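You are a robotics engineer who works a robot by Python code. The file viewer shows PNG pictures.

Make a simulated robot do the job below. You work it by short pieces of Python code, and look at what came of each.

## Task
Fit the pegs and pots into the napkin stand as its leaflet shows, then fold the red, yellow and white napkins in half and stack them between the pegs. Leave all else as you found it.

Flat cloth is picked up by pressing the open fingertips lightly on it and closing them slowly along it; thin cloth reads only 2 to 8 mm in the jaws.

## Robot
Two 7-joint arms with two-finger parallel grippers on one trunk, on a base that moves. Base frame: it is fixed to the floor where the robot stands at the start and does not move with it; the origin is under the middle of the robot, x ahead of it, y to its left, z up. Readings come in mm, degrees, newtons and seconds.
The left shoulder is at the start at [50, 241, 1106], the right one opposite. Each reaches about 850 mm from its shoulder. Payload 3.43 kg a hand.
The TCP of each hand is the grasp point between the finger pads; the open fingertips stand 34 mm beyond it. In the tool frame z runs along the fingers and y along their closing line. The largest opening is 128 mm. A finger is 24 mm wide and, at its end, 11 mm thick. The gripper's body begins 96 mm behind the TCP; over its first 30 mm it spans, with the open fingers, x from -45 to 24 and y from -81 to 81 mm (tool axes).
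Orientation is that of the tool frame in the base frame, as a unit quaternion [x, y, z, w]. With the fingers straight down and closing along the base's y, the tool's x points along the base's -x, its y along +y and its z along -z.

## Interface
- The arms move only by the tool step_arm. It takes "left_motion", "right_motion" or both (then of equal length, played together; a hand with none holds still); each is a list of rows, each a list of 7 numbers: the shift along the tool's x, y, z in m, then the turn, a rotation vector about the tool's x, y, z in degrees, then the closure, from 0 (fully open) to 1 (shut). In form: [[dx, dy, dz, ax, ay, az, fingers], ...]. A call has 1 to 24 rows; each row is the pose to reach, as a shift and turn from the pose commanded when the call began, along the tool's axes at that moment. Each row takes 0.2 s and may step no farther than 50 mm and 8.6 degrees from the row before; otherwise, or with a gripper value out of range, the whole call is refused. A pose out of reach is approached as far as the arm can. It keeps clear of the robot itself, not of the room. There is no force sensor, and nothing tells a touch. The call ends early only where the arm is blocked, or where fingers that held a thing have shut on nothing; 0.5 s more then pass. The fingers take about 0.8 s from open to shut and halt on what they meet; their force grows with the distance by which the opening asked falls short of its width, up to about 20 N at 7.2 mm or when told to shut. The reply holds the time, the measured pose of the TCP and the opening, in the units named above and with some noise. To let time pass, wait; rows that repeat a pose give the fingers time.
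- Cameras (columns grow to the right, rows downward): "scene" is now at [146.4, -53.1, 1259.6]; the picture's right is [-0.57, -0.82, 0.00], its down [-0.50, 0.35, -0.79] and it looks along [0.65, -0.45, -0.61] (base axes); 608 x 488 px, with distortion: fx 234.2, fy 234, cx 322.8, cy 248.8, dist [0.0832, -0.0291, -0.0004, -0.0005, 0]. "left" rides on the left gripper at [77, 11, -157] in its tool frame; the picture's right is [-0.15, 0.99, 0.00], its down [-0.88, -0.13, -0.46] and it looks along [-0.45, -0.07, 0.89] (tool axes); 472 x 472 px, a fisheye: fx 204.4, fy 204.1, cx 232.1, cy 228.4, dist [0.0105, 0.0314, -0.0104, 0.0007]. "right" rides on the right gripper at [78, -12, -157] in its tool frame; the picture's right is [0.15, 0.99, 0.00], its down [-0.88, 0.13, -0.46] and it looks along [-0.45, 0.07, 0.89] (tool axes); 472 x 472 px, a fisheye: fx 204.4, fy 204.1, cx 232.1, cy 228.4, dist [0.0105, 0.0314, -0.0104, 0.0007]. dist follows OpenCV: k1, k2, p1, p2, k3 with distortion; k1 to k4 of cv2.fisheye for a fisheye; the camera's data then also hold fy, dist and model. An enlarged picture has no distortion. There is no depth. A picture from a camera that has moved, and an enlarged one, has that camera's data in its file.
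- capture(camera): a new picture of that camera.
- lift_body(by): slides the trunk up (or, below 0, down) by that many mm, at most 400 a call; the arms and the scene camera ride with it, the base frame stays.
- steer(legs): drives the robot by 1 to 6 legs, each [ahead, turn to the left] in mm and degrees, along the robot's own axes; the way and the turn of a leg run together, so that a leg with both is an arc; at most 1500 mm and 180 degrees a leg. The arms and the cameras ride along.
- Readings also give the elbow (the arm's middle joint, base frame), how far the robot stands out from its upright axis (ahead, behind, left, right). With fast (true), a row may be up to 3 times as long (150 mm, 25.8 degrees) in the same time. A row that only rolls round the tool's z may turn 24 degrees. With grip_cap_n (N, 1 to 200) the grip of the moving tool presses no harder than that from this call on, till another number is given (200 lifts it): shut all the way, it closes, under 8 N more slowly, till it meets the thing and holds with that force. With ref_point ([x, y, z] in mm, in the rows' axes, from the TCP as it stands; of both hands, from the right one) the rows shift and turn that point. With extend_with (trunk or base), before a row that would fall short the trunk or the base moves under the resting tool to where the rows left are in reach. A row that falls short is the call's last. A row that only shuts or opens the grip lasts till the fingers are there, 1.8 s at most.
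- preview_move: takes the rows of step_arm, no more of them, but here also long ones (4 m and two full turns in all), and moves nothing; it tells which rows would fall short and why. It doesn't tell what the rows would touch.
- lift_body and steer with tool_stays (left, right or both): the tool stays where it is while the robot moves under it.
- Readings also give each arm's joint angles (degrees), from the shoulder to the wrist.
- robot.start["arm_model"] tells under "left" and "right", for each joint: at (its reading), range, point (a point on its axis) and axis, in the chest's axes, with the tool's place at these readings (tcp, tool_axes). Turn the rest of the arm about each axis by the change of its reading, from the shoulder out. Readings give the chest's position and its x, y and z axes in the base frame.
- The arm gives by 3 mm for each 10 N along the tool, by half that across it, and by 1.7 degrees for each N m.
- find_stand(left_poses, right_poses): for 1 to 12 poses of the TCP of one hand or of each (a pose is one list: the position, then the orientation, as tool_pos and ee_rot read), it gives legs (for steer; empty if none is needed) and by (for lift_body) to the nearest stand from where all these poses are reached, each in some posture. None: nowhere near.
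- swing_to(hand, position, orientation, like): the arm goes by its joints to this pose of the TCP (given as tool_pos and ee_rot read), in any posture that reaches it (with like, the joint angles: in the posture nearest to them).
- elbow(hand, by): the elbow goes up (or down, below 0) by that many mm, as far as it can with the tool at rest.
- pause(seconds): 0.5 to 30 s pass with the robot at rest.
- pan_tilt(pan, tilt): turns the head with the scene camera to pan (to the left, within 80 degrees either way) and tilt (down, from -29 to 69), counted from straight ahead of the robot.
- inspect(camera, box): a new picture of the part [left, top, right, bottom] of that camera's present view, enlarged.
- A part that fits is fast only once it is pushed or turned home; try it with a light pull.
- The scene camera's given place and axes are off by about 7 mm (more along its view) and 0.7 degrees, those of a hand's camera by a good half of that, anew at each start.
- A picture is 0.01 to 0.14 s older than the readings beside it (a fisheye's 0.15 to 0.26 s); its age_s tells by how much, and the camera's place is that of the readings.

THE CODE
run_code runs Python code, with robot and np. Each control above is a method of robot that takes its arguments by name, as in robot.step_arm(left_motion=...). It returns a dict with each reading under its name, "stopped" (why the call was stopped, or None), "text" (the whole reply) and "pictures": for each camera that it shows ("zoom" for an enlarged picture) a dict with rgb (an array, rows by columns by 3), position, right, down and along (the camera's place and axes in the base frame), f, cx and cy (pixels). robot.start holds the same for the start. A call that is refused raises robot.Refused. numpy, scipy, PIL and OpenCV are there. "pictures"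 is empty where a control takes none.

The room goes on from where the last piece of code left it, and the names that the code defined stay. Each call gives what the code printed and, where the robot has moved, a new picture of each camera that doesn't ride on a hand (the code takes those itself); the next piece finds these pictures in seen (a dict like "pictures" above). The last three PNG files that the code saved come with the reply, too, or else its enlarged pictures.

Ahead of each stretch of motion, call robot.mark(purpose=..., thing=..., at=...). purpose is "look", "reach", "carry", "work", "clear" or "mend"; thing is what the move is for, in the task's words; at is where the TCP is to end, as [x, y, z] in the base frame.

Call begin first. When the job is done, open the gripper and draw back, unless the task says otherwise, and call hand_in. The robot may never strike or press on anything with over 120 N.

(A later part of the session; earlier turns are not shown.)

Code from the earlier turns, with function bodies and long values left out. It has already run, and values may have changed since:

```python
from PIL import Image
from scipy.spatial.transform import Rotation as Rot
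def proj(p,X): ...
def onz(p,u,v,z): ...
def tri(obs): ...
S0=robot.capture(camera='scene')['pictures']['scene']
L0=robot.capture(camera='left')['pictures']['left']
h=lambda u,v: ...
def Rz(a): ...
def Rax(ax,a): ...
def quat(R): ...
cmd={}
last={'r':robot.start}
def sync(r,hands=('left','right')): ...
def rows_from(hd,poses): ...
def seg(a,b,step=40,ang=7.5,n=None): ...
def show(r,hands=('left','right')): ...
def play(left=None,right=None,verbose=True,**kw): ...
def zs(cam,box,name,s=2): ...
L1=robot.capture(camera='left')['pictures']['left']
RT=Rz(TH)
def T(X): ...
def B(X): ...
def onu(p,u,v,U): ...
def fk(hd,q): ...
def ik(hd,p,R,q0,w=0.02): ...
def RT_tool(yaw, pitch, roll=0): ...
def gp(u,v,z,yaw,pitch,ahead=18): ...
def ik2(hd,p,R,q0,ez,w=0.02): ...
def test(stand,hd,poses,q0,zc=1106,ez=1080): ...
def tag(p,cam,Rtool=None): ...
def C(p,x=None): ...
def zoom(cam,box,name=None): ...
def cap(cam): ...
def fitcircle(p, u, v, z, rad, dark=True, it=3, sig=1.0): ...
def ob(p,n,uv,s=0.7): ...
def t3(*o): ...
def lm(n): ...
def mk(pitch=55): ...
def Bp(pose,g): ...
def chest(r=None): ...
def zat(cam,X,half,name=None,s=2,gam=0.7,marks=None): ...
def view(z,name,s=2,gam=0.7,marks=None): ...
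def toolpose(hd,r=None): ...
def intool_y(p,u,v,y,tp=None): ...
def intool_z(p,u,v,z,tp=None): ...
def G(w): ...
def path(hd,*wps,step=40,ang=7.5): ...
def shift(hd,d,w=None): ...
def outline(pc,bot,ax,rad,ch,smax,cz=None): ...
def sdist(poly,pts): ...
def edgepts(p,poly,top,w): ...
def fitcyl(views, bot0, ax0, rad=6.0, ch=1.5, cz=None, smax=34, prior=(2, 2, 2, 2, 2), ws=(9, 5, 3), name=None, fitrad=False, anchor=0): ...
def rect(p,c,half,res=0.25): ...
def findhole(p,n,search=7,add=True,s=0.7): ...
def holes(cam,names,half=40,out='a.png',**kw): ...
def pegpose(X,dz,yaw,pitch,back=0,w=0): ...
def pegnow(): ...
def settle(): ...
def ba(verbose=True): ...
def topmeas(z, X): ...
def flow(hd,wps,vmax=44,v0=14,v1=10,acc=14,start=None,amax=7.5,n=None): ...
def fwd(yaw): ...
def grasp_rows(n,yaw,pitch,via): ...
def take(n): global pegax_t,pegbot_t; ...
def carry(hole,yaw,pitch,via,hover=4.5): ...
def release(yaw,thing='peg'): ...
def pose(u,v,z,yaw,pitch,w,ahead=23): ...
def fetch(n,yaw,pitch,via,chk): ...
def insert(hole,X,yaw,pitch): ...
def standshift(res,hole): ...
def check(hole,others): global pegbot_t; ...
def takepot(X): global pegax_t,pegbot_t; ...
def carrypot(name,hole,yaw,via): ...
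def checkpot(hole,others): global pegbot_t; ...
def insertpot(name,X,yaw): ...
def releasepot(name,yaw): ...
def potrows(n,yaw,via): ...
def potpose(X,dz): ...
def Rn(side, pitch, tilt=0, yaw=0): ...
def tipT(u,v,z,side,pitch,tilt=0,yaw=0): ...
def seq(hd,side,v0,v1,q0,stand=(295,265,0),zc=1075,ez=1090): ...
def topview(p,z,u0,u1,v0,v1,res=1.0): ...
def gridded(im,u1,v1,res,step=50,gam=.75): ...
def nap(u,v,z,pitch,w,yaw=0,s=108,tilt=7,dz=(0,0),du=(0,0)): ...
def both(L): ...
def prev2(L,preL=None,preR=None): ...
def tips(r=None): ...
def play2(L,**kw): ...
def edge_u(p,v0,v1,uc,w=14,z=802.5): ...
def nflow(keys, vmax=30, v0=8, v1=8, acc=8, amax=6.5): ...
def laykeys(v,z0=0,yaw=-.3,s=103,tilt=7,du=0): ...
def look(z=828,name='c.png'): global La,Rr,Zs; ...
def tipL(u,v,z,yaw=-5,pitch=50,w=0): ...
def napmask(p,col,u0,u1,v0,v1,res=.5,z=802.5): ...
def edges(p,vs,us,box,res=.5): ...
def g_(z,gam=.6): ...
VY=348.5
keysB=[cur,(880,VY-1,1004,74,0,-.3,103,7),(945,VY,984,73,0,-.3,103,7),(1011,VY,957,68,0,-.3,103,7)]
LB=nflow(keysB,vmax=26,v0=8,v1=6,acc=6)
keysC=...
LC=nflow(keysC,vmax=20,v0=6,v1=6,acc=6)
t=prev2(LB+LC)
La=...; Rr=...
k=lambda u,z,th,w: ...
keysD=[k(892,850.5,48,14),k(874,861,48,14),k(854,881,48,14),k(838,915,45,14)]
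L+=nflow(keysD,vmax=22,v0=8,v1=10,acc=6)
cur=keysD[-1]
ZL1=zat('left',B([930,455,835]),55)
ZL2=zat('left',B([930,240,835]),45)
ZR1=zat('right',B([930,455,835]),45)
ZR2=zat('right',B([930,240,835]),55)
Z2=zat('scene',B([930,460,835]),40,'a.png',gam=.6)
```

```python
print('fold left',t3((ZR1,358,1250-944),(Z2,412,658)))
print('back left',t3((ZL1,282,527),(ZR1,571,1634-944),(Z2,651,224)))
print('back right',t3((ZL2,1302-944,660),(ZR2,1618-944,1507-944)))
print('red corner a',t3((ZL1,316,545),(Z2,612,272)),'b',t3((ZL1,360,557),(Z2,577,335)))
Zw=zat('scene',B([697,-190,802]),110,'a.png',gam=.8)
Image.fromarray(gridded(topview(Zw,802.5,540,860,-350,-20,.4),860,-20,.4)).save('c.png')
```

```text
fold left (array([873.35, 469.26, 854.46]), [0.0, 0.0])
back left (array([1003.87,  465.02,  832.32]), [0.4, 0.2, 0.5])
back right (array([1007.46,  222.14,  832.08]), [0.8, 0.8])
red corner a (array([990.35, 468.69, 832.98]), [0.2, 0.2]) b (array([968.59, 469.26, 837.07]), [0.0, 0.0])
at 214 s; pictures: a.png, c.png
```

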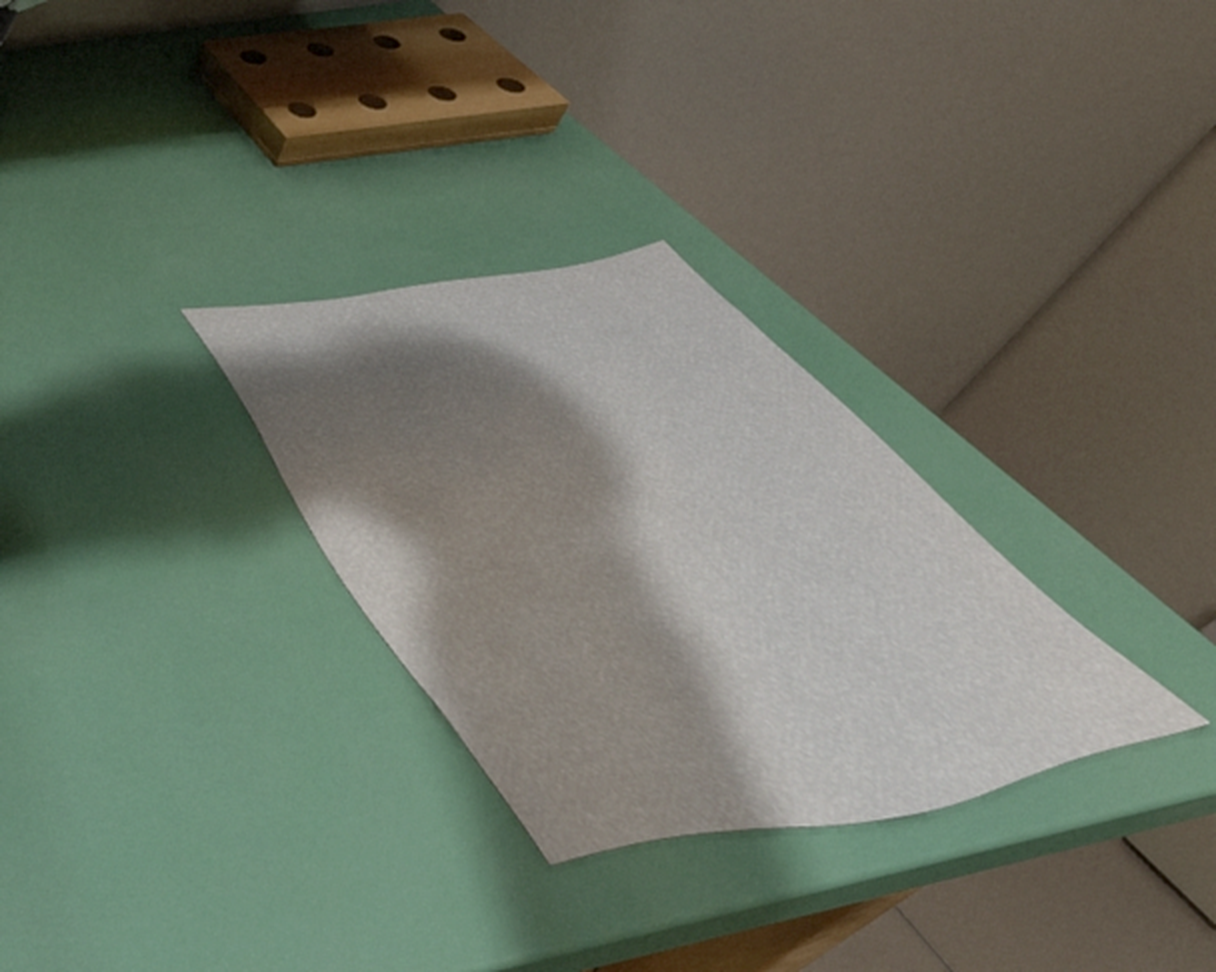

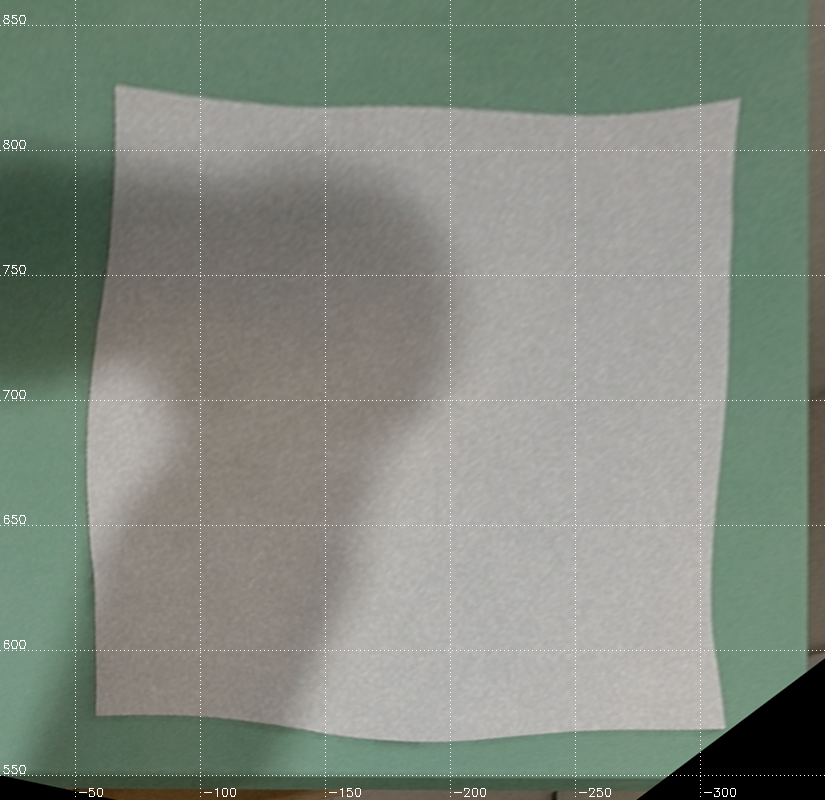

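```python
print(robot.start['text'][:900] if 'text' in robot.start else robot.start.keys())
print(last['r']['text'])
pics=[(k,v) for k,v in list(globals().items()) if isinstance(v,dict) and 'rgb' in v]
for k,v in pics: print(k,v.get('cam'),T(np.array(v['position'])).round(),(np.array(v['along'])@RT).round(2),round(v['f']))
S=cap('scene');view(S,'a.png',2,.6)
```

```text
time: 0.0
left_tool_pos: [366.9, -63.1, 1009.0]
left_ee_rot: [0.001, 1.0, 0.0, 0.001]
left_width: 127.9
left_joint angles: [105.7, 2.0, -81.4, 89.7, -74.2, 98.9, -90.0]
left_elbow: [348.0, 232.0, 1193.0]
right_tool_pos: [287.1, -333.9, 972.3]
right_ee_rot: [0.0, 1.0, 0.0, 0.001]
right_width: 127.9
right_joint angles: [-6.4, 100.6, 26.0, 134.2, -68.9, 96.0, -131.6]
right_elbow: [75.0, -544.0, 1169.0]
trunk travel left (down, up): [-277.0, 124.0]
robot x, y, heading: [2.8, -0.4, 0.1]
stands out: [420.0, 280.0, 300.0, 610.0]
chest position: [0.0, 0.0, 1105.9]
chest axes: [[1.0, 0.0, 0.0], [0.0, 1.0, 0.0], [0.0, 0.0, 1.0]]
head pan, tilt: [-34.8, 37.5]
time: 213.9
left_tool_pos: [921.2, 150.0, 938.2]
left_ee_rot: [-0.508, 0.77, -0.346, 0.171]
left_width: 13.9
left_joint angles: [99.8, 58.0, -94.8, 127.4, -124.9, 68.0, -15.7]
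left_elbow: [751.0, 535.0, 1104.0]
right_tool_pos: [847.0, -51.8, 939.0]
right_ee_rot: [0.744, 0.546, 0.261, 0.283]
right_width: 13.9
right_joint angles: [114.1, 21.7, -108.7, 115.7, -121.1, 69.9, 11.5]
right_elbow: [556.0, -279.0, 1189.0]
trunk travel left (down, up): [-246.0, 155.0]
robot x, y, heading: [369.6, 147.0, -19.8]
stands out: [560.0, 280.0, 550.0, 400.0]
chest position: [368.2, 148.2, 1074.5]
chest axes: [[0.9403, -0.3403, 0.0], [0.3403, 0.9403, 0.0], [0.0, 0.0, 1.0]]
head pan, tilt: [-12.0, 42.0]
z right [691. 101. 886.] [ 0.97  0.2  -0.14] 825
S0 scene [ 156.    0. 1260.] [ 0.77 -0.2  -0.61] 234
L0 left [ 289.   51. 1166.] [ 0.45  0.09 -0.89] 204
R0 right [ 315. -253. 1129.] [ 0.4   0.22 -0.89] 204
S1 scene [ 164.   33. 1277.] [ 0.89  0.08 -0.45] 234
ZL None [ 164.   33. 1277.] [ 0.89  0.08 -0.45] 851
Z1a scene [ 164.   33. 1277.] [ 0.89  0.08 -0.45] 1036
Z1b scene [ 164.   33. 1277.] [ 0.89  0.08 -0.45] 1432
Z1c scene [ 164.   33. 1277.] [ 0.89  0.08 -0.45] 1471
L1 left [ 133.  370. 1166.] [ 0.45  0.09 -0.89] 204
ZR right [ 315. -253. 1129.] [ 0.4   0.22 -0.89] 402
ZLl left [ 133.  370. 1166.] [ 0.45  0.09 -0.89] 184
zs_ scene [ 452.  247. 1221.] [ 0.73 -0.15 -0.67] 856
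b scene [ 164.   33. 1277.] [ 0.89  0.08 -0.45] 1253
S2 scene [ 453.  247. 1252.] [ 0.73 -0.15 -0.67] 234
Z2a scene [ 453.  247. 1252.] [ 0.73 -0.15 -0.67] 1274
Z2b scene [ 453.  247. 1252.] [ 0.73 -0.15 -0.67] 1268
Z2c scene [ 453.  247. 1252.] [ 0.73 -0.15 -0.67] 1438
Z2d scene [ 453.  247. 1252.] [ 0.73 -0.15 -0.67] 1883
Z2e scene [ 453.  247. 1252.] [ 0.73 -0.15 -0.67] 898
Ra right [ 684. -175.  896.] [ 1.   -0.02 -0.01] 204
Ra1 right [ 684. -175.  896.] [ 1.   -0.02 -0.01] 516
Ra2 right [ 684. -175.  896.] [ 1.   -0.02 -0.01] 396
Ra3 right [ 684. -175.  896.] [ 1.   -0.02 -0.01] 110
Rb1 right [ 734. -179.  879.] [ 1.   -0.02 -0.02] 713
Sb1 scene [ 453.  247. 1216.] [ 0.73 -0.15 -0.67] 1802
Rb2 right [ 734. -179.  879.] [ 1.   -0.02 -0.02] 1008
Rb3 right [ 734. -179.  919.] [ 1.   -0.02 -0.02] 1008
Sb3 scene [ 453.  247. 1216.] [ 0.73 -0.15 -0.67] 1802
Rc0 right [747. 208. 943.] [ 0.95  0.32 -0.02] 204
Rd right [ 731. -212.  878.] [ 1.   -0.06 -0.02] 905
Sp1 scene [ 453.  247. 1223.] [ 0.73 -0.15 -0.67] 1485
Rp1 right [717. 134. 925.] [ 0.94  0.3  -0.14] 258
Rp2 right [717. 134. 925.] [ 0.94  0.3  -0.14] 566
Rm right [746.  96. 928.] [ 0.98  0.16 -0.14] 204
Rm1 right [746.  96. 928.] [ 0.98  0.16 -0.14] 630
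zk right [757. 108. 920.] [ 0.98  0.16 -0.14] 795
zl left [804. 487. 897.] [ 0.96 -0.16 -0.22] 734
Zr scene [ 452.  247. 1221.] [ 0.73 -0.15 -0.67] 627
zc_ scene [ 452.  247. 1221.] [ 0.73 -0.15 -0.67] 1567
La left [ 689.  399. 1047.] [ 0.71  0.33 -0.62] 204
Rr right [ 690.  300. 1047.] [ 0.71 -0.35 -0.61] 204
zr right [ 687.  349. 1002.] [ 0.06 -0.34 -0.94] 826
e1 left [ 688.  448. 1002.] [ 0.07  0.33 -0.94] 471
e2 left [ 688.  448. 1002.] [ 0.07  0.33 -0.94] 481
e3 scene [ 452.  247. 1221.] [ 0.73 -0.15 -0.67] 3218
g1 right [ 827.  295. 1018.] [ 0.88 -0.35 -0.32] 685
g2 left [ 827.  393. 1017.] [ 0.89  0.33 -0.32] 218
g3 left [ 827.  393. 1017.] [ 0.89  0.33 -0.32] 692
k2 left [ 635.  394. 1060.] [ 0.91  0.33 -0.26] 249
k3 left [ 635.  394. 1060.] [ 0.91  0.33 -0.26] 1160
Zs scene [ 453.  247. 1221.] [ 0.73 -0.15 -0.67] 945
Zy scene [ 452.  247. 1222.] [ 0.73 -0.15 -0.67] 713
S scene [ 452.  247. 1222.] [ 0.73 -0.15 -0.67] 234
ZL1 left [ 689.  399. 1047.] [ 0.71  0.33 -0.62] 804
ZL2 left [ 689.  399. 1047.] [ 0.71  0.33 -0.62] 504
ZR1 right [ 690.  300. 1047.] [ 0.71 -0.35 -0.61] 483
ZR2 right [ 690.  300. 1047.] [ 0.71 -0.35 -0.61] 801
Z2 scene [ 453.  247. 1221.] [ 0.73 -0.15 -0.67] 1775
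Zw scene [ 453.  247. 1221.] [ 0.73 -0.15 -0.67] 658
at 214 s; pictures: a.png
```

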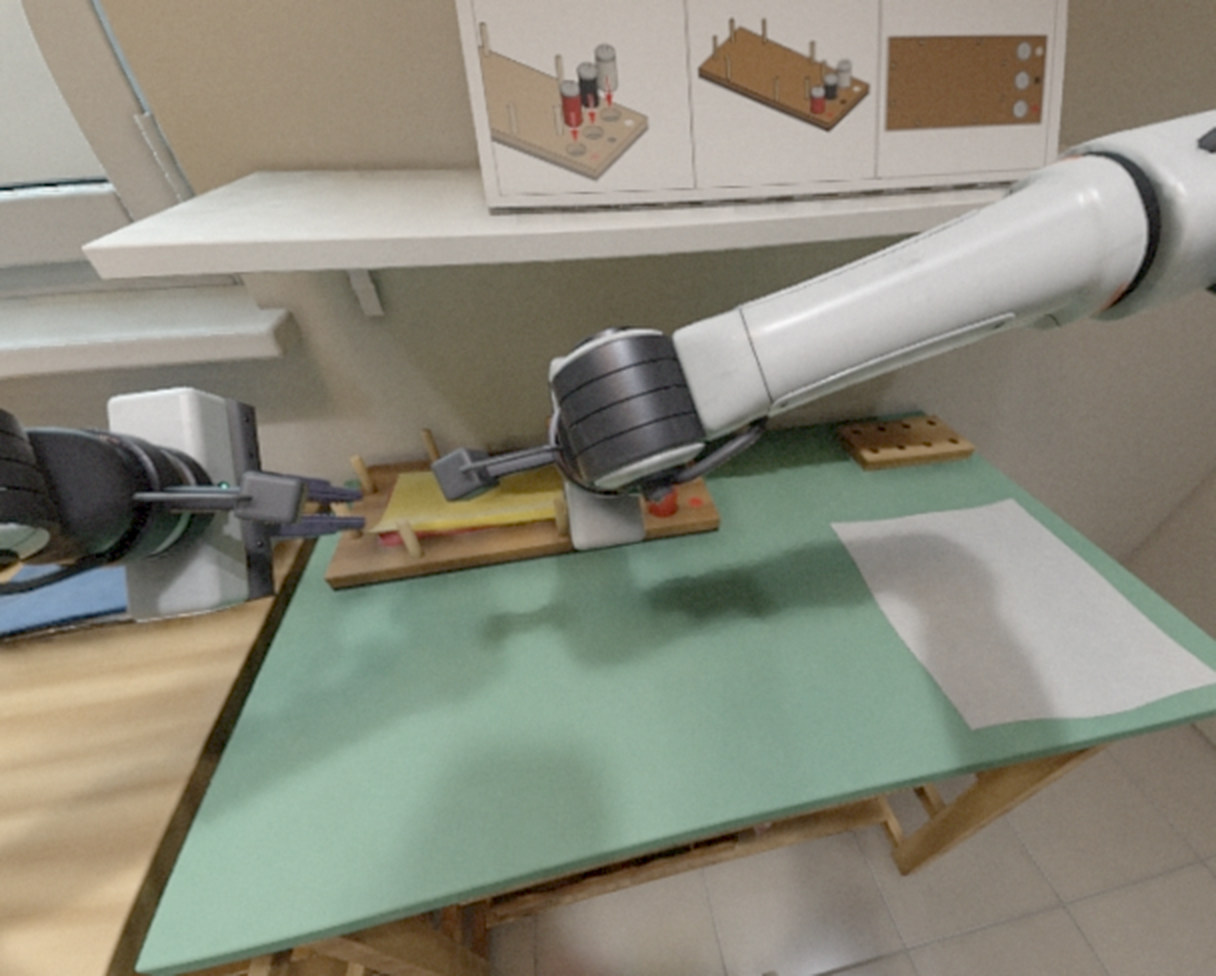

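```python
Image.fromarray(np.hstack([g_(L0),g_(L1)])).resize((1888,944),Image.LANCZOS).save('b.png')
view(S0,'a.png',2,.6)
NW=(686,-182.3,-1.9)
def armtest(stand,keys,q0s,zc=1075,ez=1090):
    u,v,hdg=stand;Rb=Rz(hdg);o=np.array([u,v,zc])
    for i,hd in enumerate(('left','right')):
        q=np.array(q0s[i],float)
        for k in keys:
            p,R,_=nap(*k)[i];p=T(p);R=RT.T@R
            q,e=ik2(hd,Rb.T@(p-o),Rb.T@R,q,ez-zc);pts=fk(hd,q)[2]@Rb.T+o
            print('  ',hd,k[:4],'err %.1f'%e,q.round(),'elb',pts[3].round(),'d %.0f'%np.linalg.norm(pts[5]-pts[1]))
q0s=([88.5,8.6,-89,95.5,-91.2,85.8,-5],[104.5,64.8,-107.5,119.9,-83.9,78.9,-34.4])
for hdg in(-22,-25,-28):
    print(hdg);armtest((295,265,hdg),[(686,-182.3,801,0,0,-1.9,103,5),(686,-182.3,870,0,0,-1.9,103,5),(690,-175,930,10,0,-4,103,5)],q0s)
pl=nap(686,-182.3,801,0,0,-1.9,103,5);ph=nap(686,-182.3,900,0,0,-1.9,103,5)
f_=lambda P:list(P[0])+list(Rot.from_matrix(P[1]).as_quat())
print(robot.find_stand(left_poses=[f_(pl[0]),f_(ph[0])],right_poses=[f_(pl[1]),f_(ph[1])])['text'])
```

```text
-22
   left (686, -182.3, 801, 0) err 1.9 [ 90. -21. -90.  42. -90.  84.  -7.] elb [ 645.  244. 1072.] d 584
   left (686, -182.3, 870, 0) err 3.7 [ 98. -21. -90.  41. -82.  89.  -7.] elb [ 642.  245. 1115.] d 585
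   left (690, -175, 930, 10) err 0.1 [  98.  -21.  -74.   48. -103.   99.   -5.] elb [ 642.  246. 1120.] d 573
   right (686, -182.3, 801, 0) err 0.0 [  95.   46. -100.   62.  -79.   86.  -95.] elb [ 386. -257. 1090.] d 544
   right (686, -182.3, 870, 0) err 0.0 [ 93.  45. -83.  60. -88. 100. -94.] elb [ 390. -255. 1091.] d 547
   right (690, -175, 930, 10) err 0.0 [ 92.  52. -71.  73. -90. 100. -87.] elb [ 354. -270. 1090.] d 514
-25
   left (686, -182.3, 801, 0) err 0.0 [ 93. -16. -98.  47. -81.  81.  -4.] elb [ 661.  243. 1090.] d 575
   left (686, -182.3, 870, 0) err 0.0 [ 92. -17. -78.  45. -96.  95.  -4.] elb [ 658.  239. 1091.] d 578
   left (690, -175, 930, 10) err 0.0 [  91.  -18.  -64.   54. -115.  106.   -3.] elb [ 655.  237. 1091.] d 563
   right (686, -182.3, 801, 0) err 0.0 [  94.   40. -100.   57.  -78.   86.  -97.] elb [ 388. -246. 1090.] d 555
   right (686, -182.3, 870, 0) err 0.0 [ 93.  39. -82.  55. -89. 100. -96.] elb [ 392. -244. 1091.] d 559
   right (690, -175, 930, 10) err 0.0 [ 92.  46. -70.  69. -92. 101. -88.] elb [ 355. -262. 1090.] d 525
-28
   left (686, -182.3, 801, 0) err 0.0 [ 93. -11. -97.  53. -83.  81.   0.] elb [ 680.  244. 1090.] d 563
   left (686, -182.3, 870, 0) err 0.0 [ 92. -12. -79.  52. -95.  95.  -1.] elb [ 677.  241. 1091.] d 567
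   left (690, -175, 930, 10) err 0.0 [  91.  -13.  -66.   59. -113.  106.    0.] elb [ 672.  236. 1091.] d 552
   right (686, -182.3, 801, 0) err 0.0 [  94.   33. -101.   51.  -77.   86.  -99.] elb [ 391. -234. 1090.] d 567
   right (686, -182.3, 870, 0) err 0.0 [ 93.  33. -81.  49. -90. 100. -99.] elb [ 395. -231. 1091.] d 571
   right (690, -175, 930, 10) err 0.0 [ 92.  41. -69.  65. -93. 101. -90.] elb [ 356. -253. 1090.] d 537
legs: [[0.0, 71.6], [-237.2, 0.0], [0.0, -86.6]]
by: 0.0
at 214 s; pictures: scene, b.png, a.png
```

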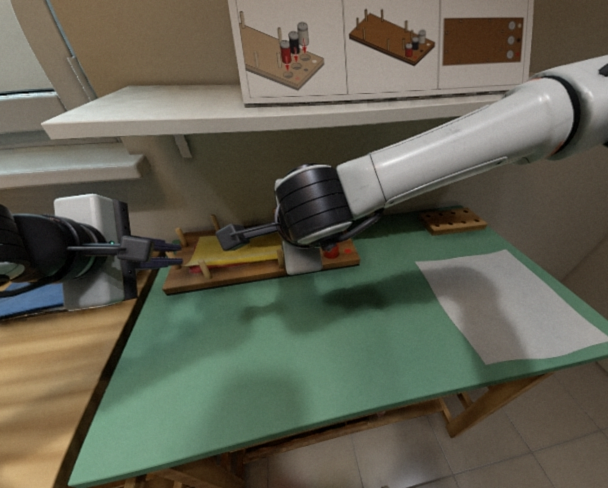

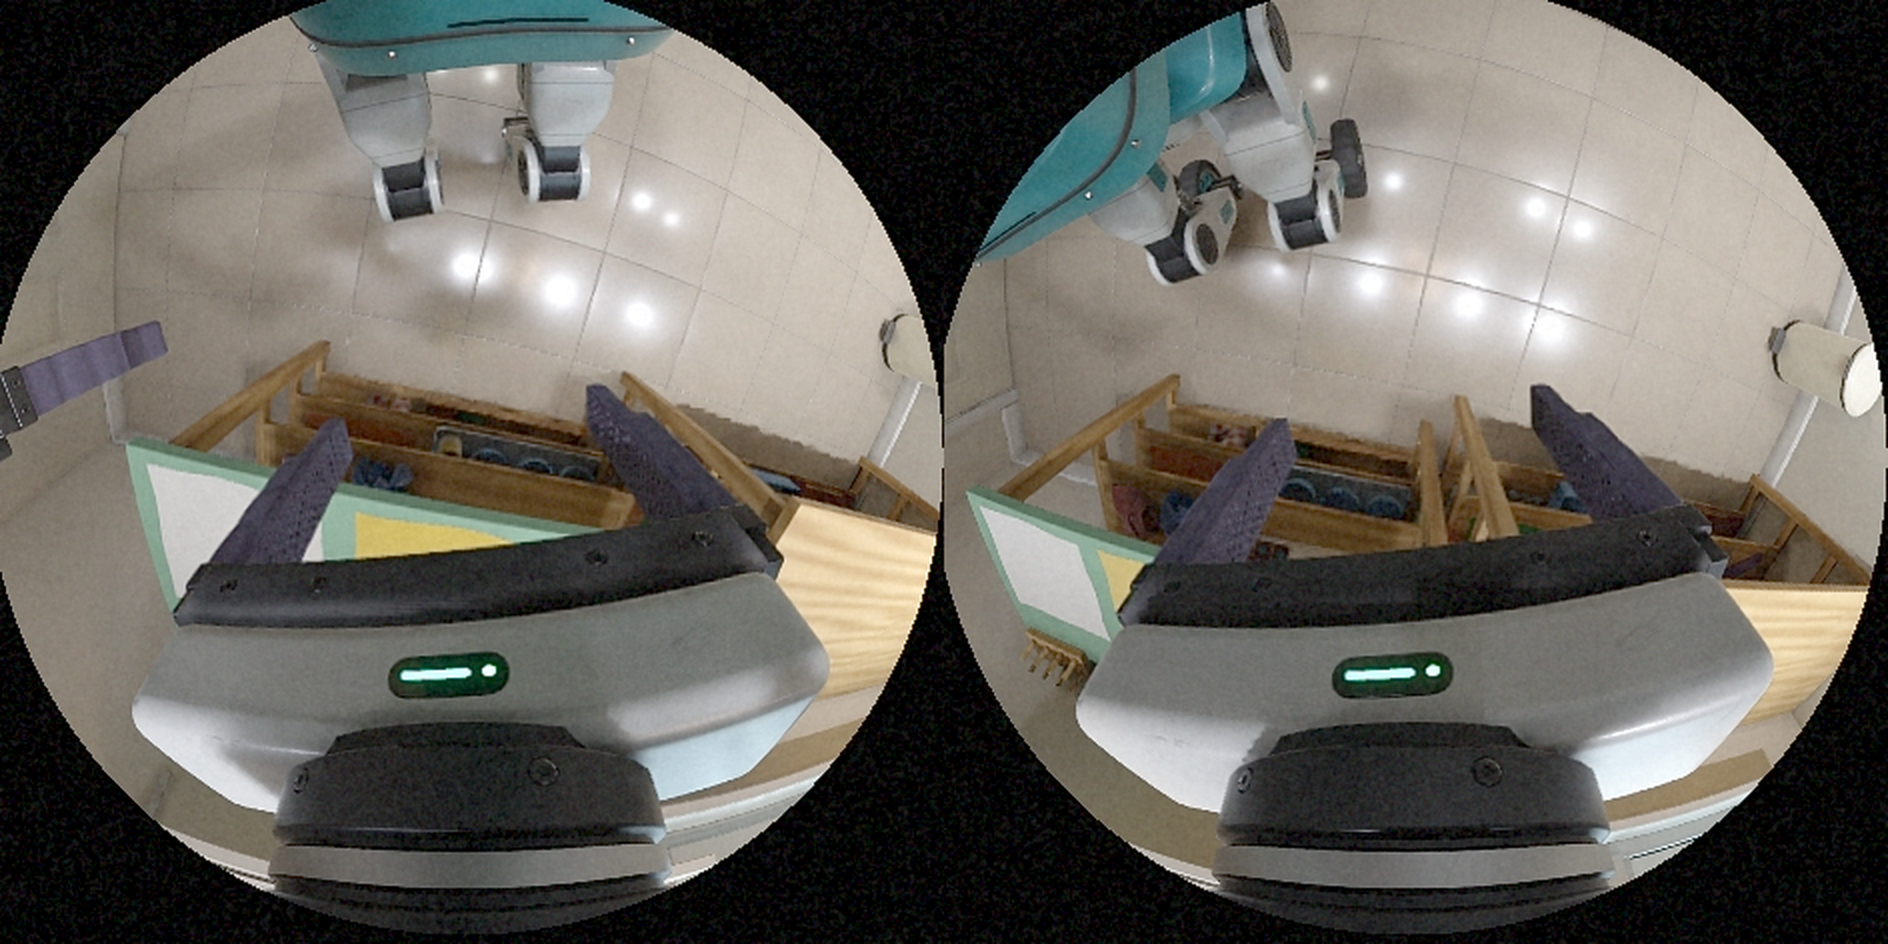

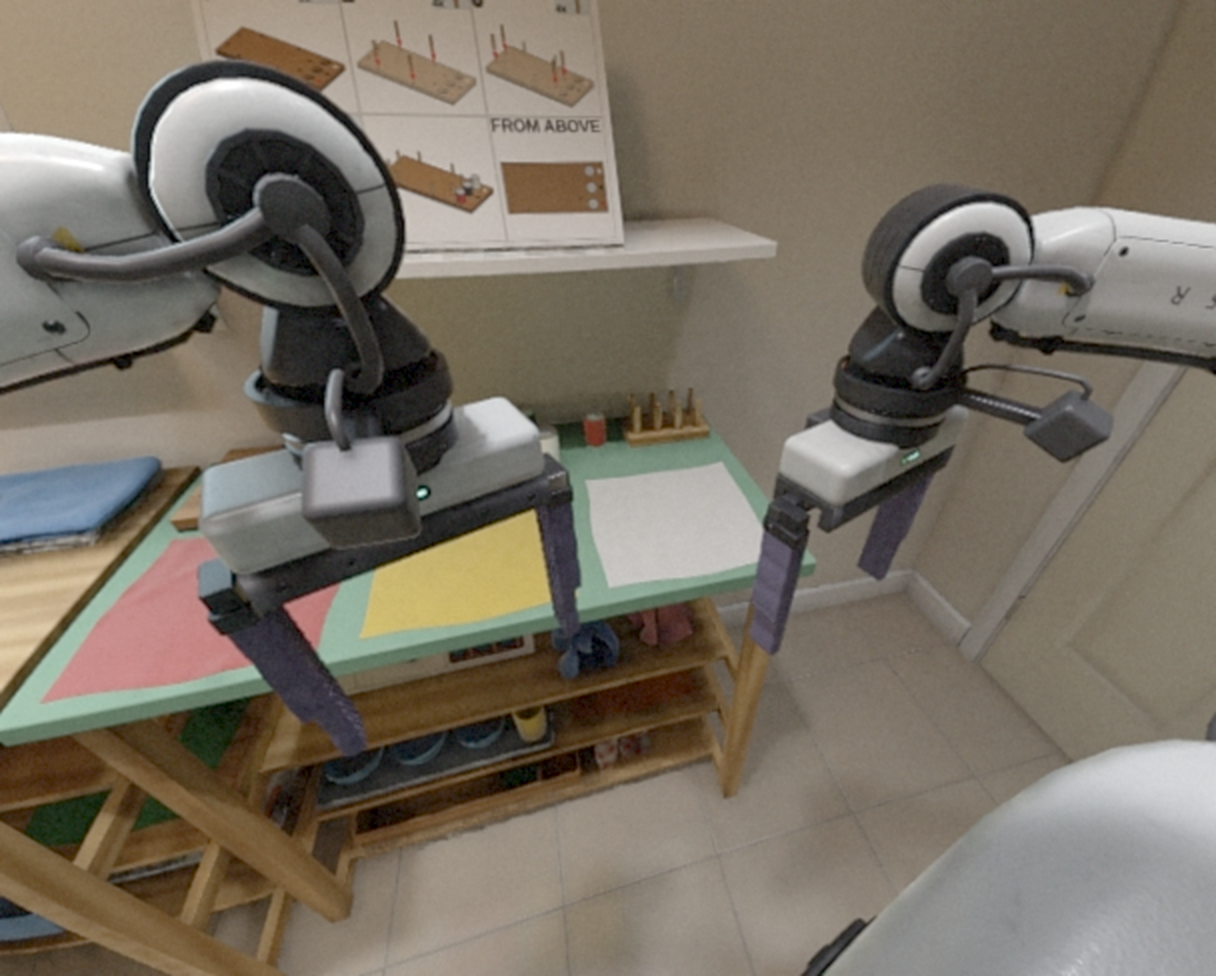

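```python
robot.mark(purpose='reach',thing='white napkin',at=list(nap(686,-182.3,801,0,35.5,-1.9,103,5)[0][0]))
r=robot.steer(legs=[[0,-27]]);last['r']=r;print(r['text']);sync(r)
print(tips())
```

```text
time: 215.8
left_tool_pos: [864.9, -95.3, 938.0]
left_ee_rot: [-0.32, 0.865, -0.376, 0.087]
left_width: 13.9
left_joint angles: [99.7, 58.0, -94.8, 127.4, -124.9, 68.0, -15.7]
left_elbow: [883.0, 325.0, 1103.0]
right_tool_pos: [709.2, -242.8, 938.9]
right_ee_rot: [0.848, 0.363, 0.191, 0.335]
right_width: 13.9
right_joint angles: [114.1, 21.6, -108.7, 115.7, -121.1, 69.9, 11.5]
right_elbow: [347.0, -318.0, 1189.0]
trunk travel left (down, up): [-246.0, 155.0]
robot x, y, heading: [367.5, 146.1, -46.2]
stands out: [560.0, 280.0, 550.0, 400.0]
chest position: [368.4, 148.4, 1074.5]
chest axes: [[0.6918, -0.7221, 0.0001], [0.7221, 0.6918, -0.0003], [0.0001, 0.0002, 1.0]]
head pan, tilt: [-12.0, 42.0]
[array([864.76, 191.8 , 914.13]), array([772.6 ,   7.27, 915.02])]
at 216 s; pictures: scene
```

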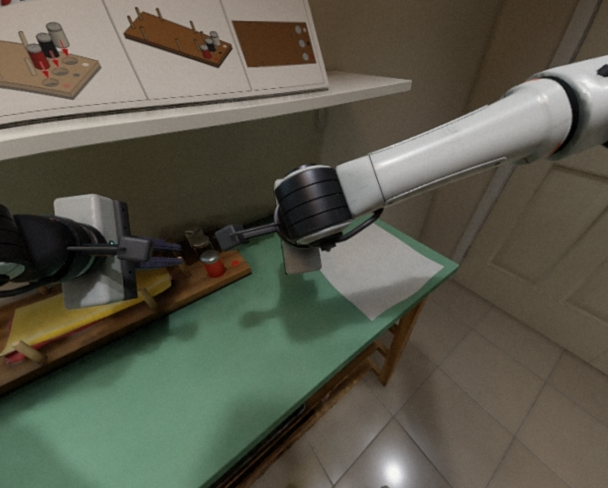

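```python
cur=(818.7,99.5,914.6,45,14,-26.55,103,7)
for P,hd in zip(nap(*cur),('left','right')):
    print(P[0]-cmd[hd][0],np.degrees(Rot.from_matrix(P[1].T@cmd[hd][1]).magnitude()))
keysE=[cur,(770,20,915,33,20,-20,103,6.5),(712,-120,885,12,30,-7,103,5.5),(688,-178,850,1,35.5,-2.2,103,5),(686,-182.3,828,0,35.5,-1.9,103,5)]
LE=nflow(keysE,vmax=38,v0=10,v1=8,acc=10);print(len(LE))
prev2(LE+[nap(686,-182.3,801,0,35.5,-1.9,103,5)])
```

```text
[-0.17 -0.2   0.46] 0.23559918731960106
[-0.04 -0.07 -0.44] 0.3395149512623932
12
every row is in reach
at 216 s; pictures: scene
```

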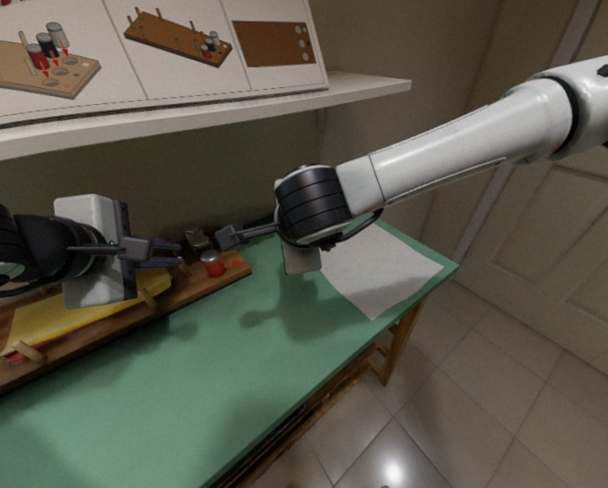

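```python
r=play2(LE);cur=keysE[-1]
print(r['left_joint angles'],r['right_joint angles'],r['chest position'])
settle()
La=cap('left');Rr=cap('right')
Image.fromarray(np.hstack([La['rgb'],Rr['rgb']])).resize((1888,944),Image.LANCZOS).save('b.png')
Image.fromarray(np.hstack([gridded(topview(p,802.5,540,860,-350,-20,.45),860,-20,.45) for p in (La,Rr)])).save('c.png')
```

```text
t 218.7 None tips [688.64 -79.46 826.62] [ 681.34 -285.98  827.53] err [-0.89 -0.2  -1.37] [-1.15 -0.79 -0.47] w 36.0 36.0
[91.5, -14.2, -87.6, 49.7, -90.3, 87.7, -1.8] [101.7, 36.0, -110.9, 54.4, -69.1, 85.4, -98.7] [368.2, 148.1, 1074.1]
at 219 s; pictures: scene, b.png, c.png
```

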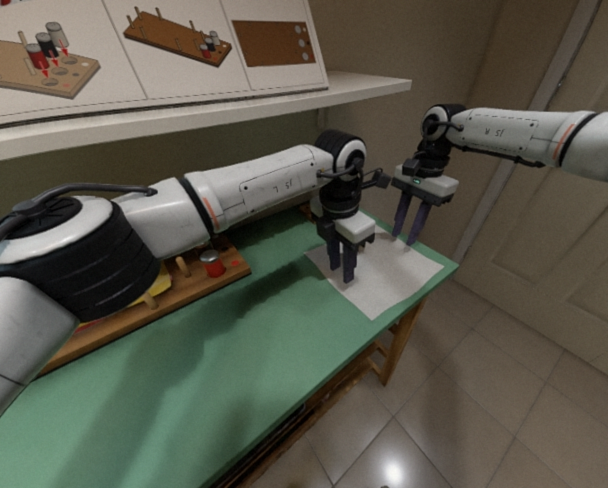

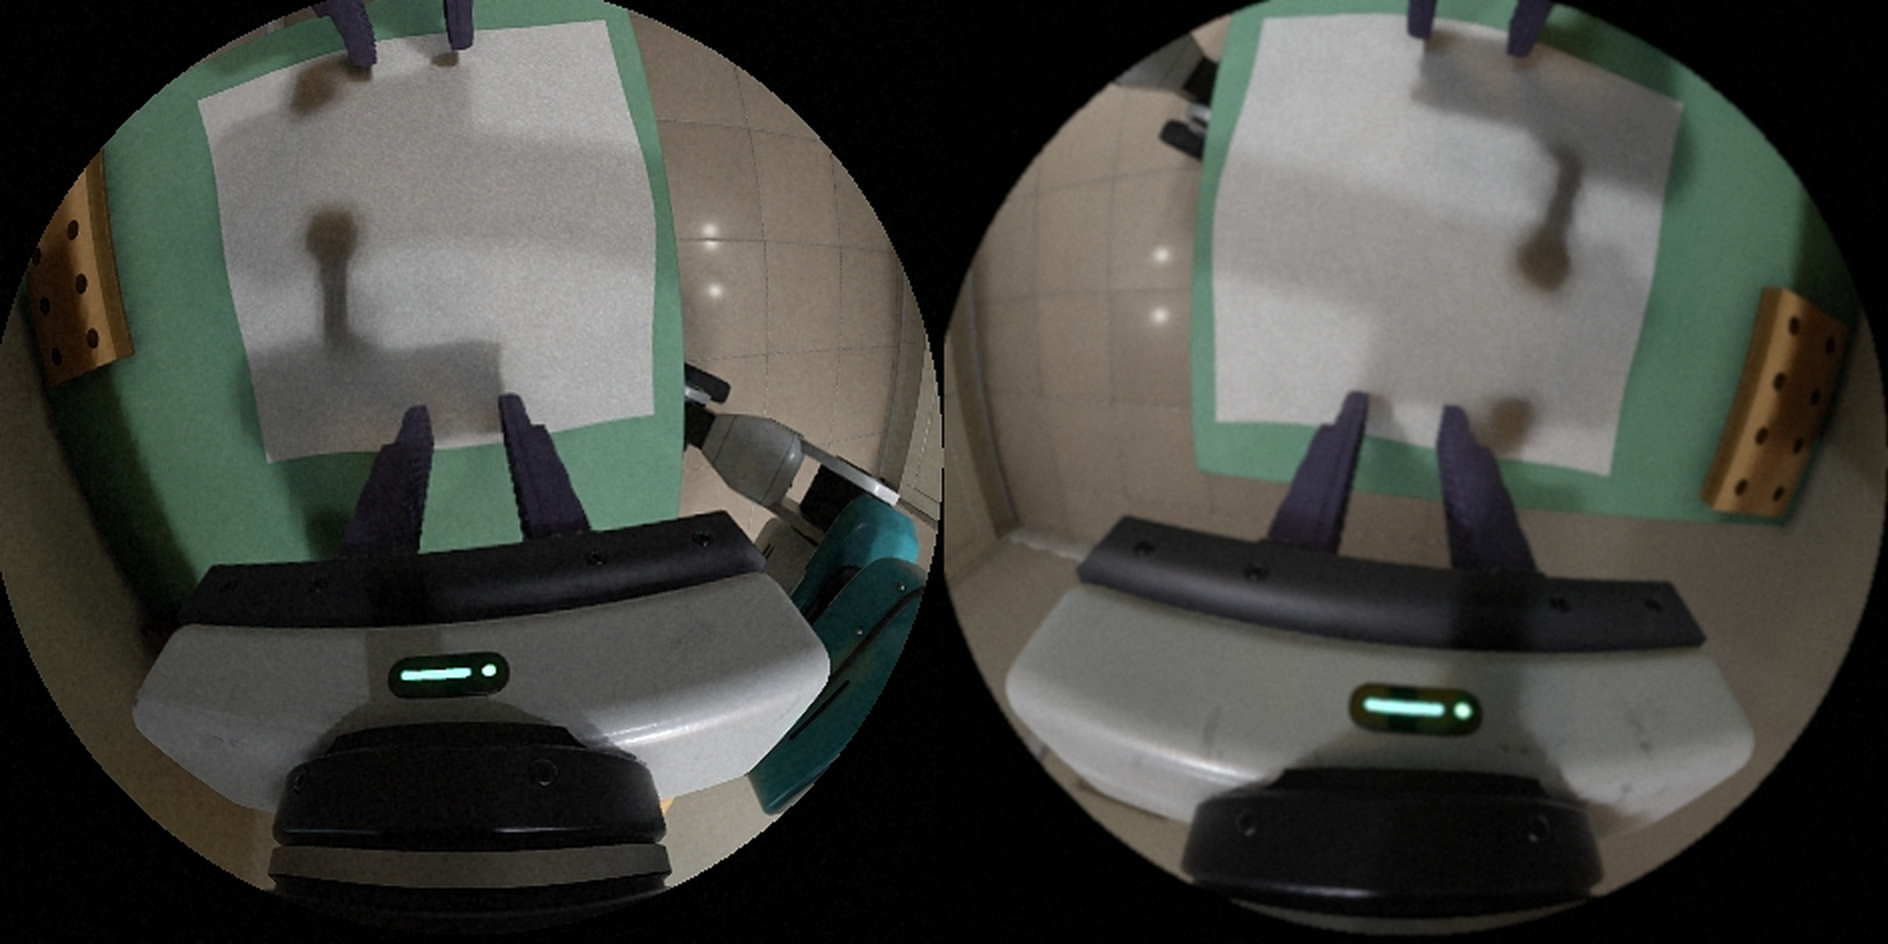

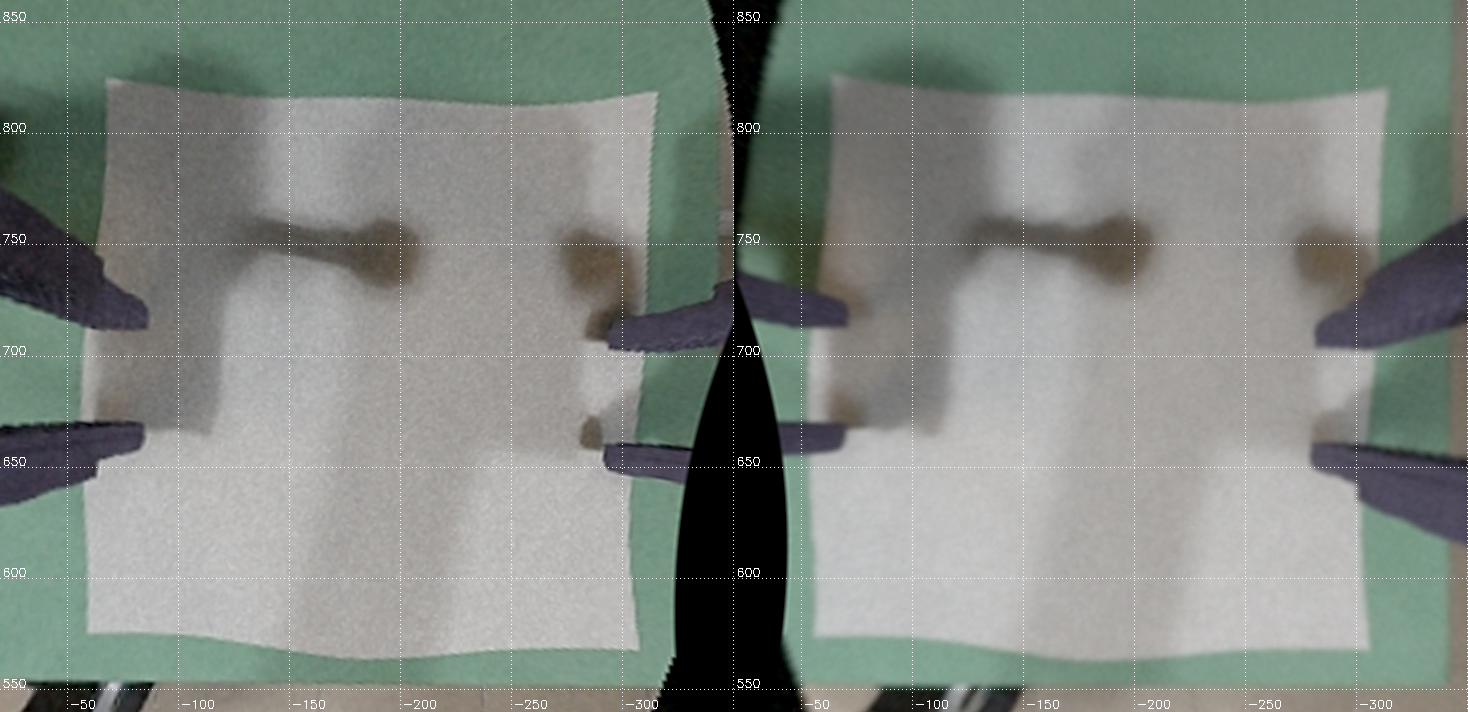

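```python
edges(La,[-80,-100],[600,760],(553,860,-335,-20));edges(Rr,[-265,-285],[600,760],(553,860,-335,-20))
NW=(686.6,-181.6,-1.9)
kw=lambda z,w:(NW[0],NW[1],z,0,w,NW[2],103,5)
L=[nap(*kw(z,35.5),dz=(.4,0)) for z in(818,809,803.5,801.2)]
r=play2(L);cur=kw(801.2,35.5)
```

```text
v -80 back 821.5 front 576.5 mid 699.0
 v -100 back 819.0 front 576.0 mid 697.5
 u 600 left -60.5 right -303.0
 u 760 left -20.0 right -310.5
 v -265 back 813.0 front 569.0 mid 691.0
 v -285 back 815.0 front 569.5 mid 692.25
 u 600 left -58.0 right -301.5
 u 760 left -61.0 right -309.0
t 221.1 None tips [689.66 -78.45 802.92] [ 683.14 -284.93  803.02] err [-0.47  0.11  1.33] [-0.17 -0.28  1.83] w 35.3 34.3
at 221 s; pictures: scene
```

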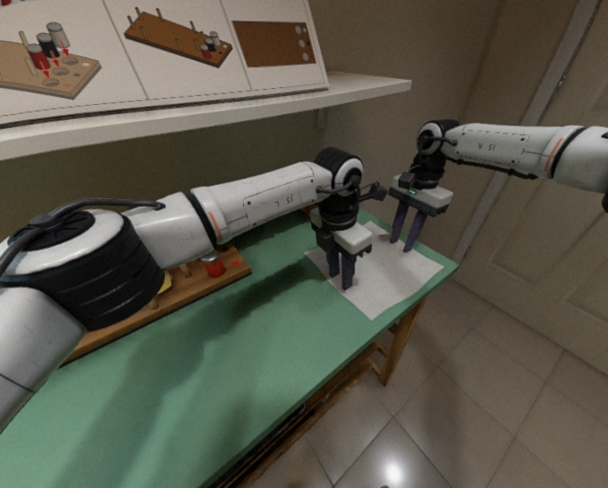

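```python
robot.mark(purpose='work',thing='white napkin',at=list(nap(*kw(801.2,0))[0][0]))
L=[nap(*kw(z,w),dz=(.4,.1)) for z,w in((801.2,31),(801.2,26),(801.2,21),(801.2,16),(801.3,11),(801.4,6),(801.5,0))]
r=play2(L);cur=kw(801.5,0)
settle();r=last['r'];print(r['left_width'],r['right_width'])
La=cap('left');Rr=cap('right')
Image.fromarray(np.hstack([La['rgb'],Rr['rgb']])).resize((1888,944),Image.LANCZOS).save('b.png')
Image.fromarray(np.hstack([gridded(topview(p,802.5,540,860,-350,-20,.45),860,-20,.45) for p in (La,Rr)])).save('c.png')
edges(La,[-80,-100],[],(553,860,-335,-20));edges(Rr,[-265,-285],[],(553,860,-335,-20))
```

```text
t 224.5 None tips [689.44 -78.52 802.93] [ 682.9  -284.27  803.12] err [-0.69  0.13  1.03] [-0.41  0.38  1.53] w 1.9 1.9
1.9 1.9
 v -80 back 811.0 front 592.0 mid 701.5
 v -100 back 807.0 front 592.0 mid 699.5
 v -265 back 803.0 front 586.0 mid 694.5
 v -285 back 804.5 front 586.5 mid 695.5
at 225 s; pictures: scene, b.png, c.png
```

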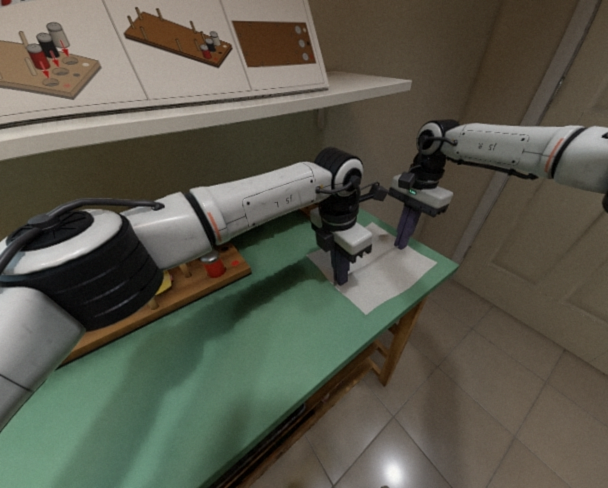

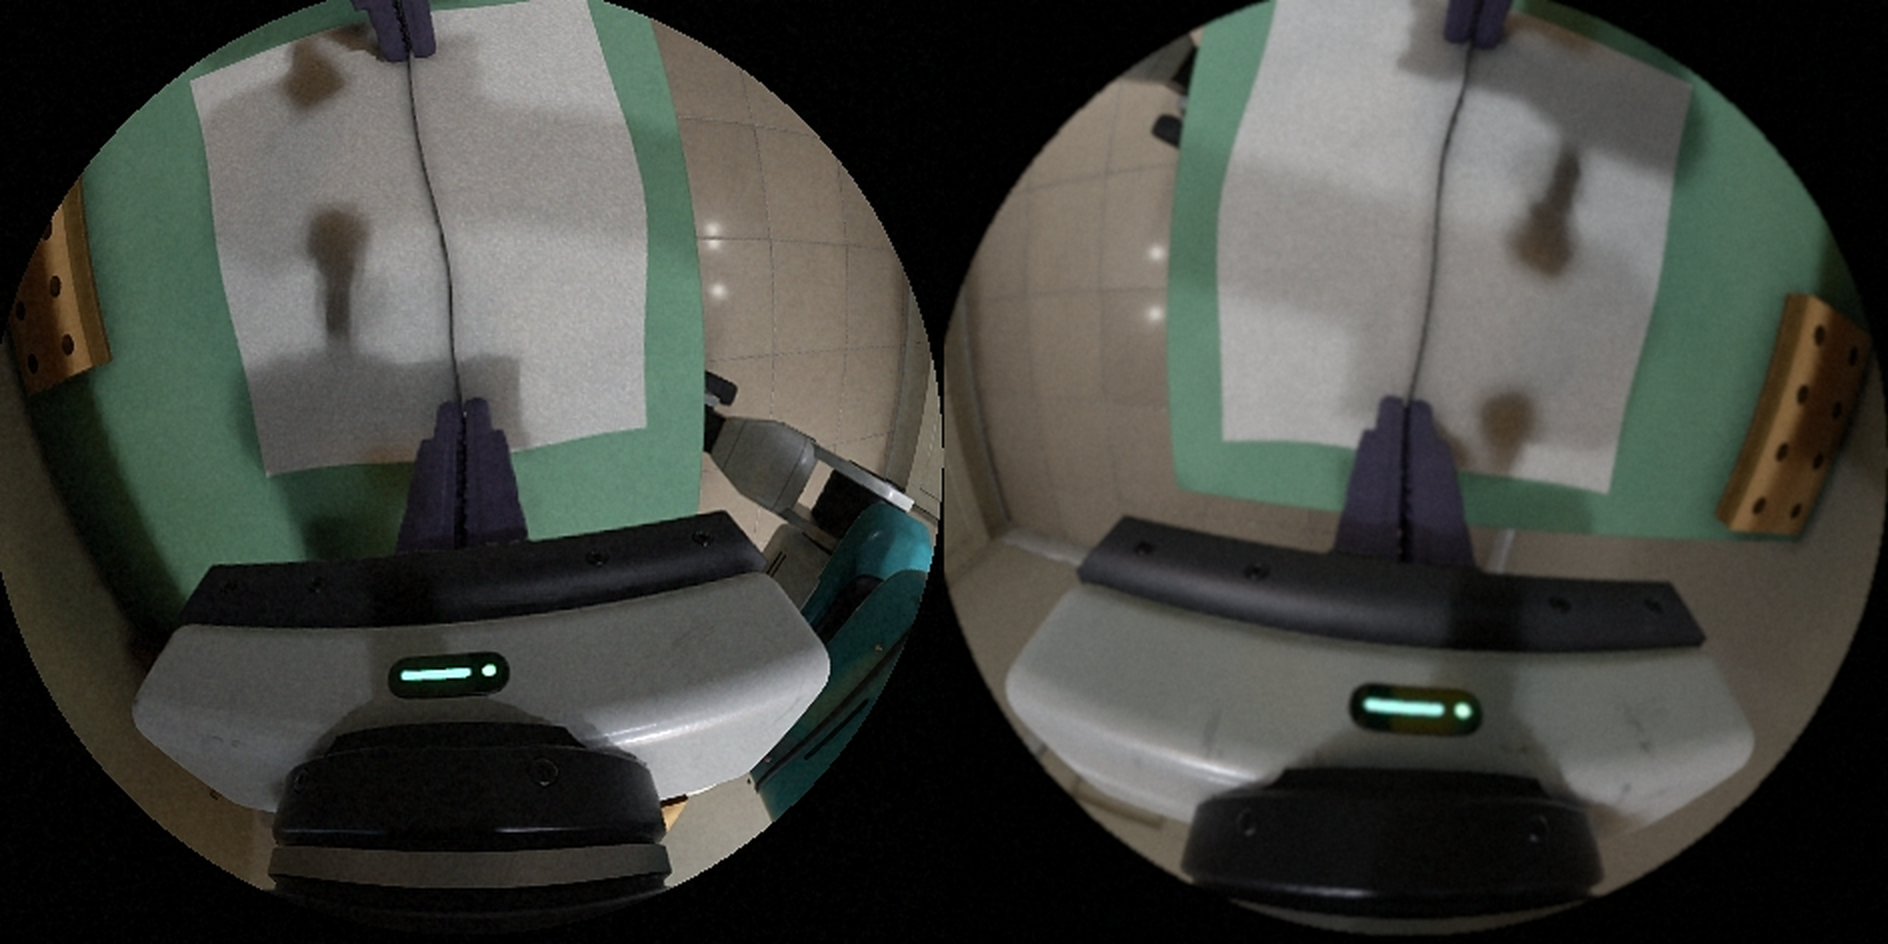

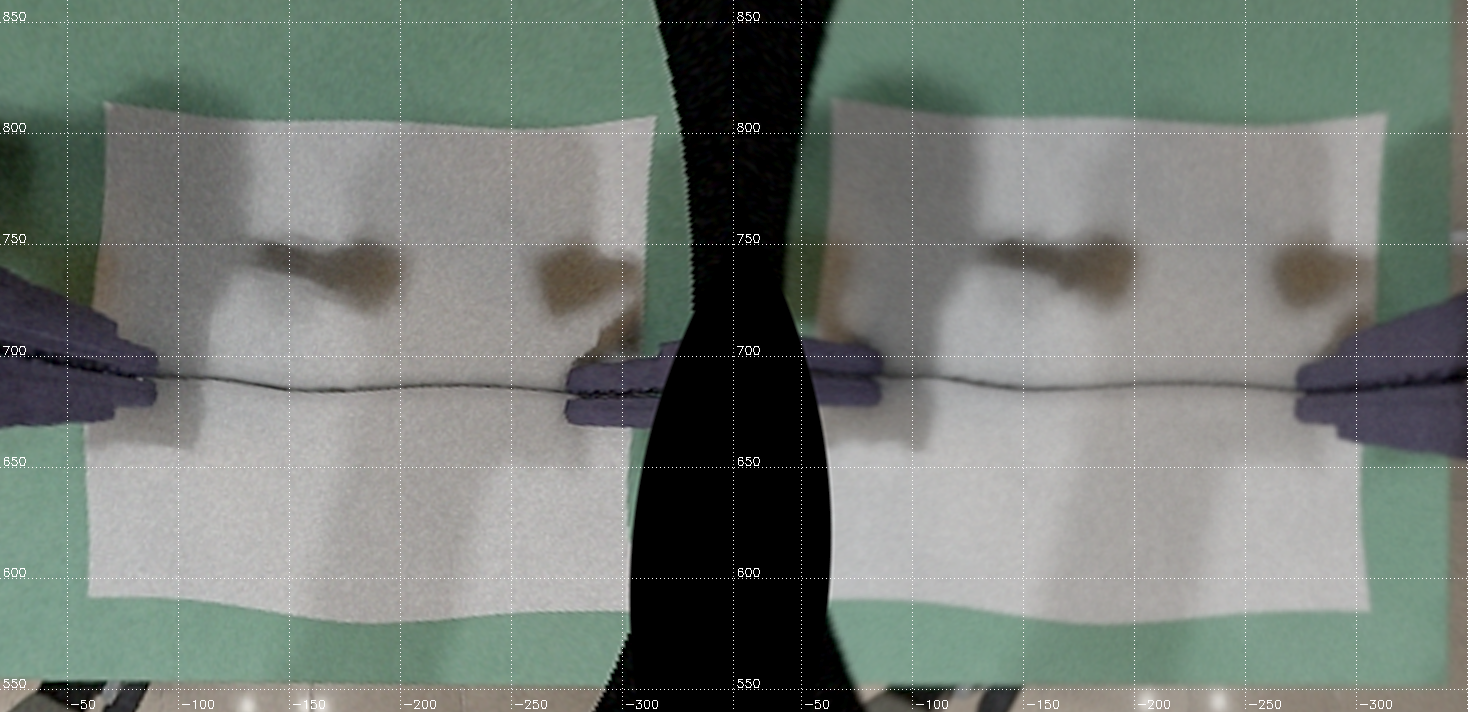

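```python
keysF=[cur,(688,-180,850,0,0,-1.9,103,5),(692,-166,915,5,0,-3,103,5),(708,-85,965,28,0,-11,103,6),(728,0,992,49,0,-20,103,6.7),(740.6,49.6,1000,60,0,-25,103,7)]
LF=nflow(keysF,vmax=30,v0=4,v1=8,acc=4);print(len(LF))
t=prev2(LF)
if 'every row' in t:
    robot.mark(purpose='carry',thing='white napkin',at=list(LF[-1][0][0]))
    r=play2(LF);cur=keysF[-1]
    print(r['left_joint angles'],r['right_joint angles'],r['chest position'],T(np.array(r['left_elbow'])),T(np.array(r['right_elbow'])))
    La=cap('left');Rr=cap('right')
    Image.fromarray(np.hstack([La['rgb'],Rr['rgb']])).resize((1888,944),Image.LANCZOS).save('b.png')
```

```text
18
every row is in reach
t 229.1 None tips [783.53 142.45 999.39] [696.63 -44.2  999.79] err [-0.73 -0.62 -0.67] [-0.43 -0.49 -0.17] w 1.9 1.9
[112.1, 41.3, -96.5, 140.8, -133.5, 87.2, 10.6] [121.6, 41.3, -106.0, 140.0, -132.1, 77.7, 13.0] [368.1, 148.0, 1075.4] [ 735.62  528.47 1166.  ] [ 339.59 -237.16 1199.  ]
at 229 s; pictures: scene, b.png
```

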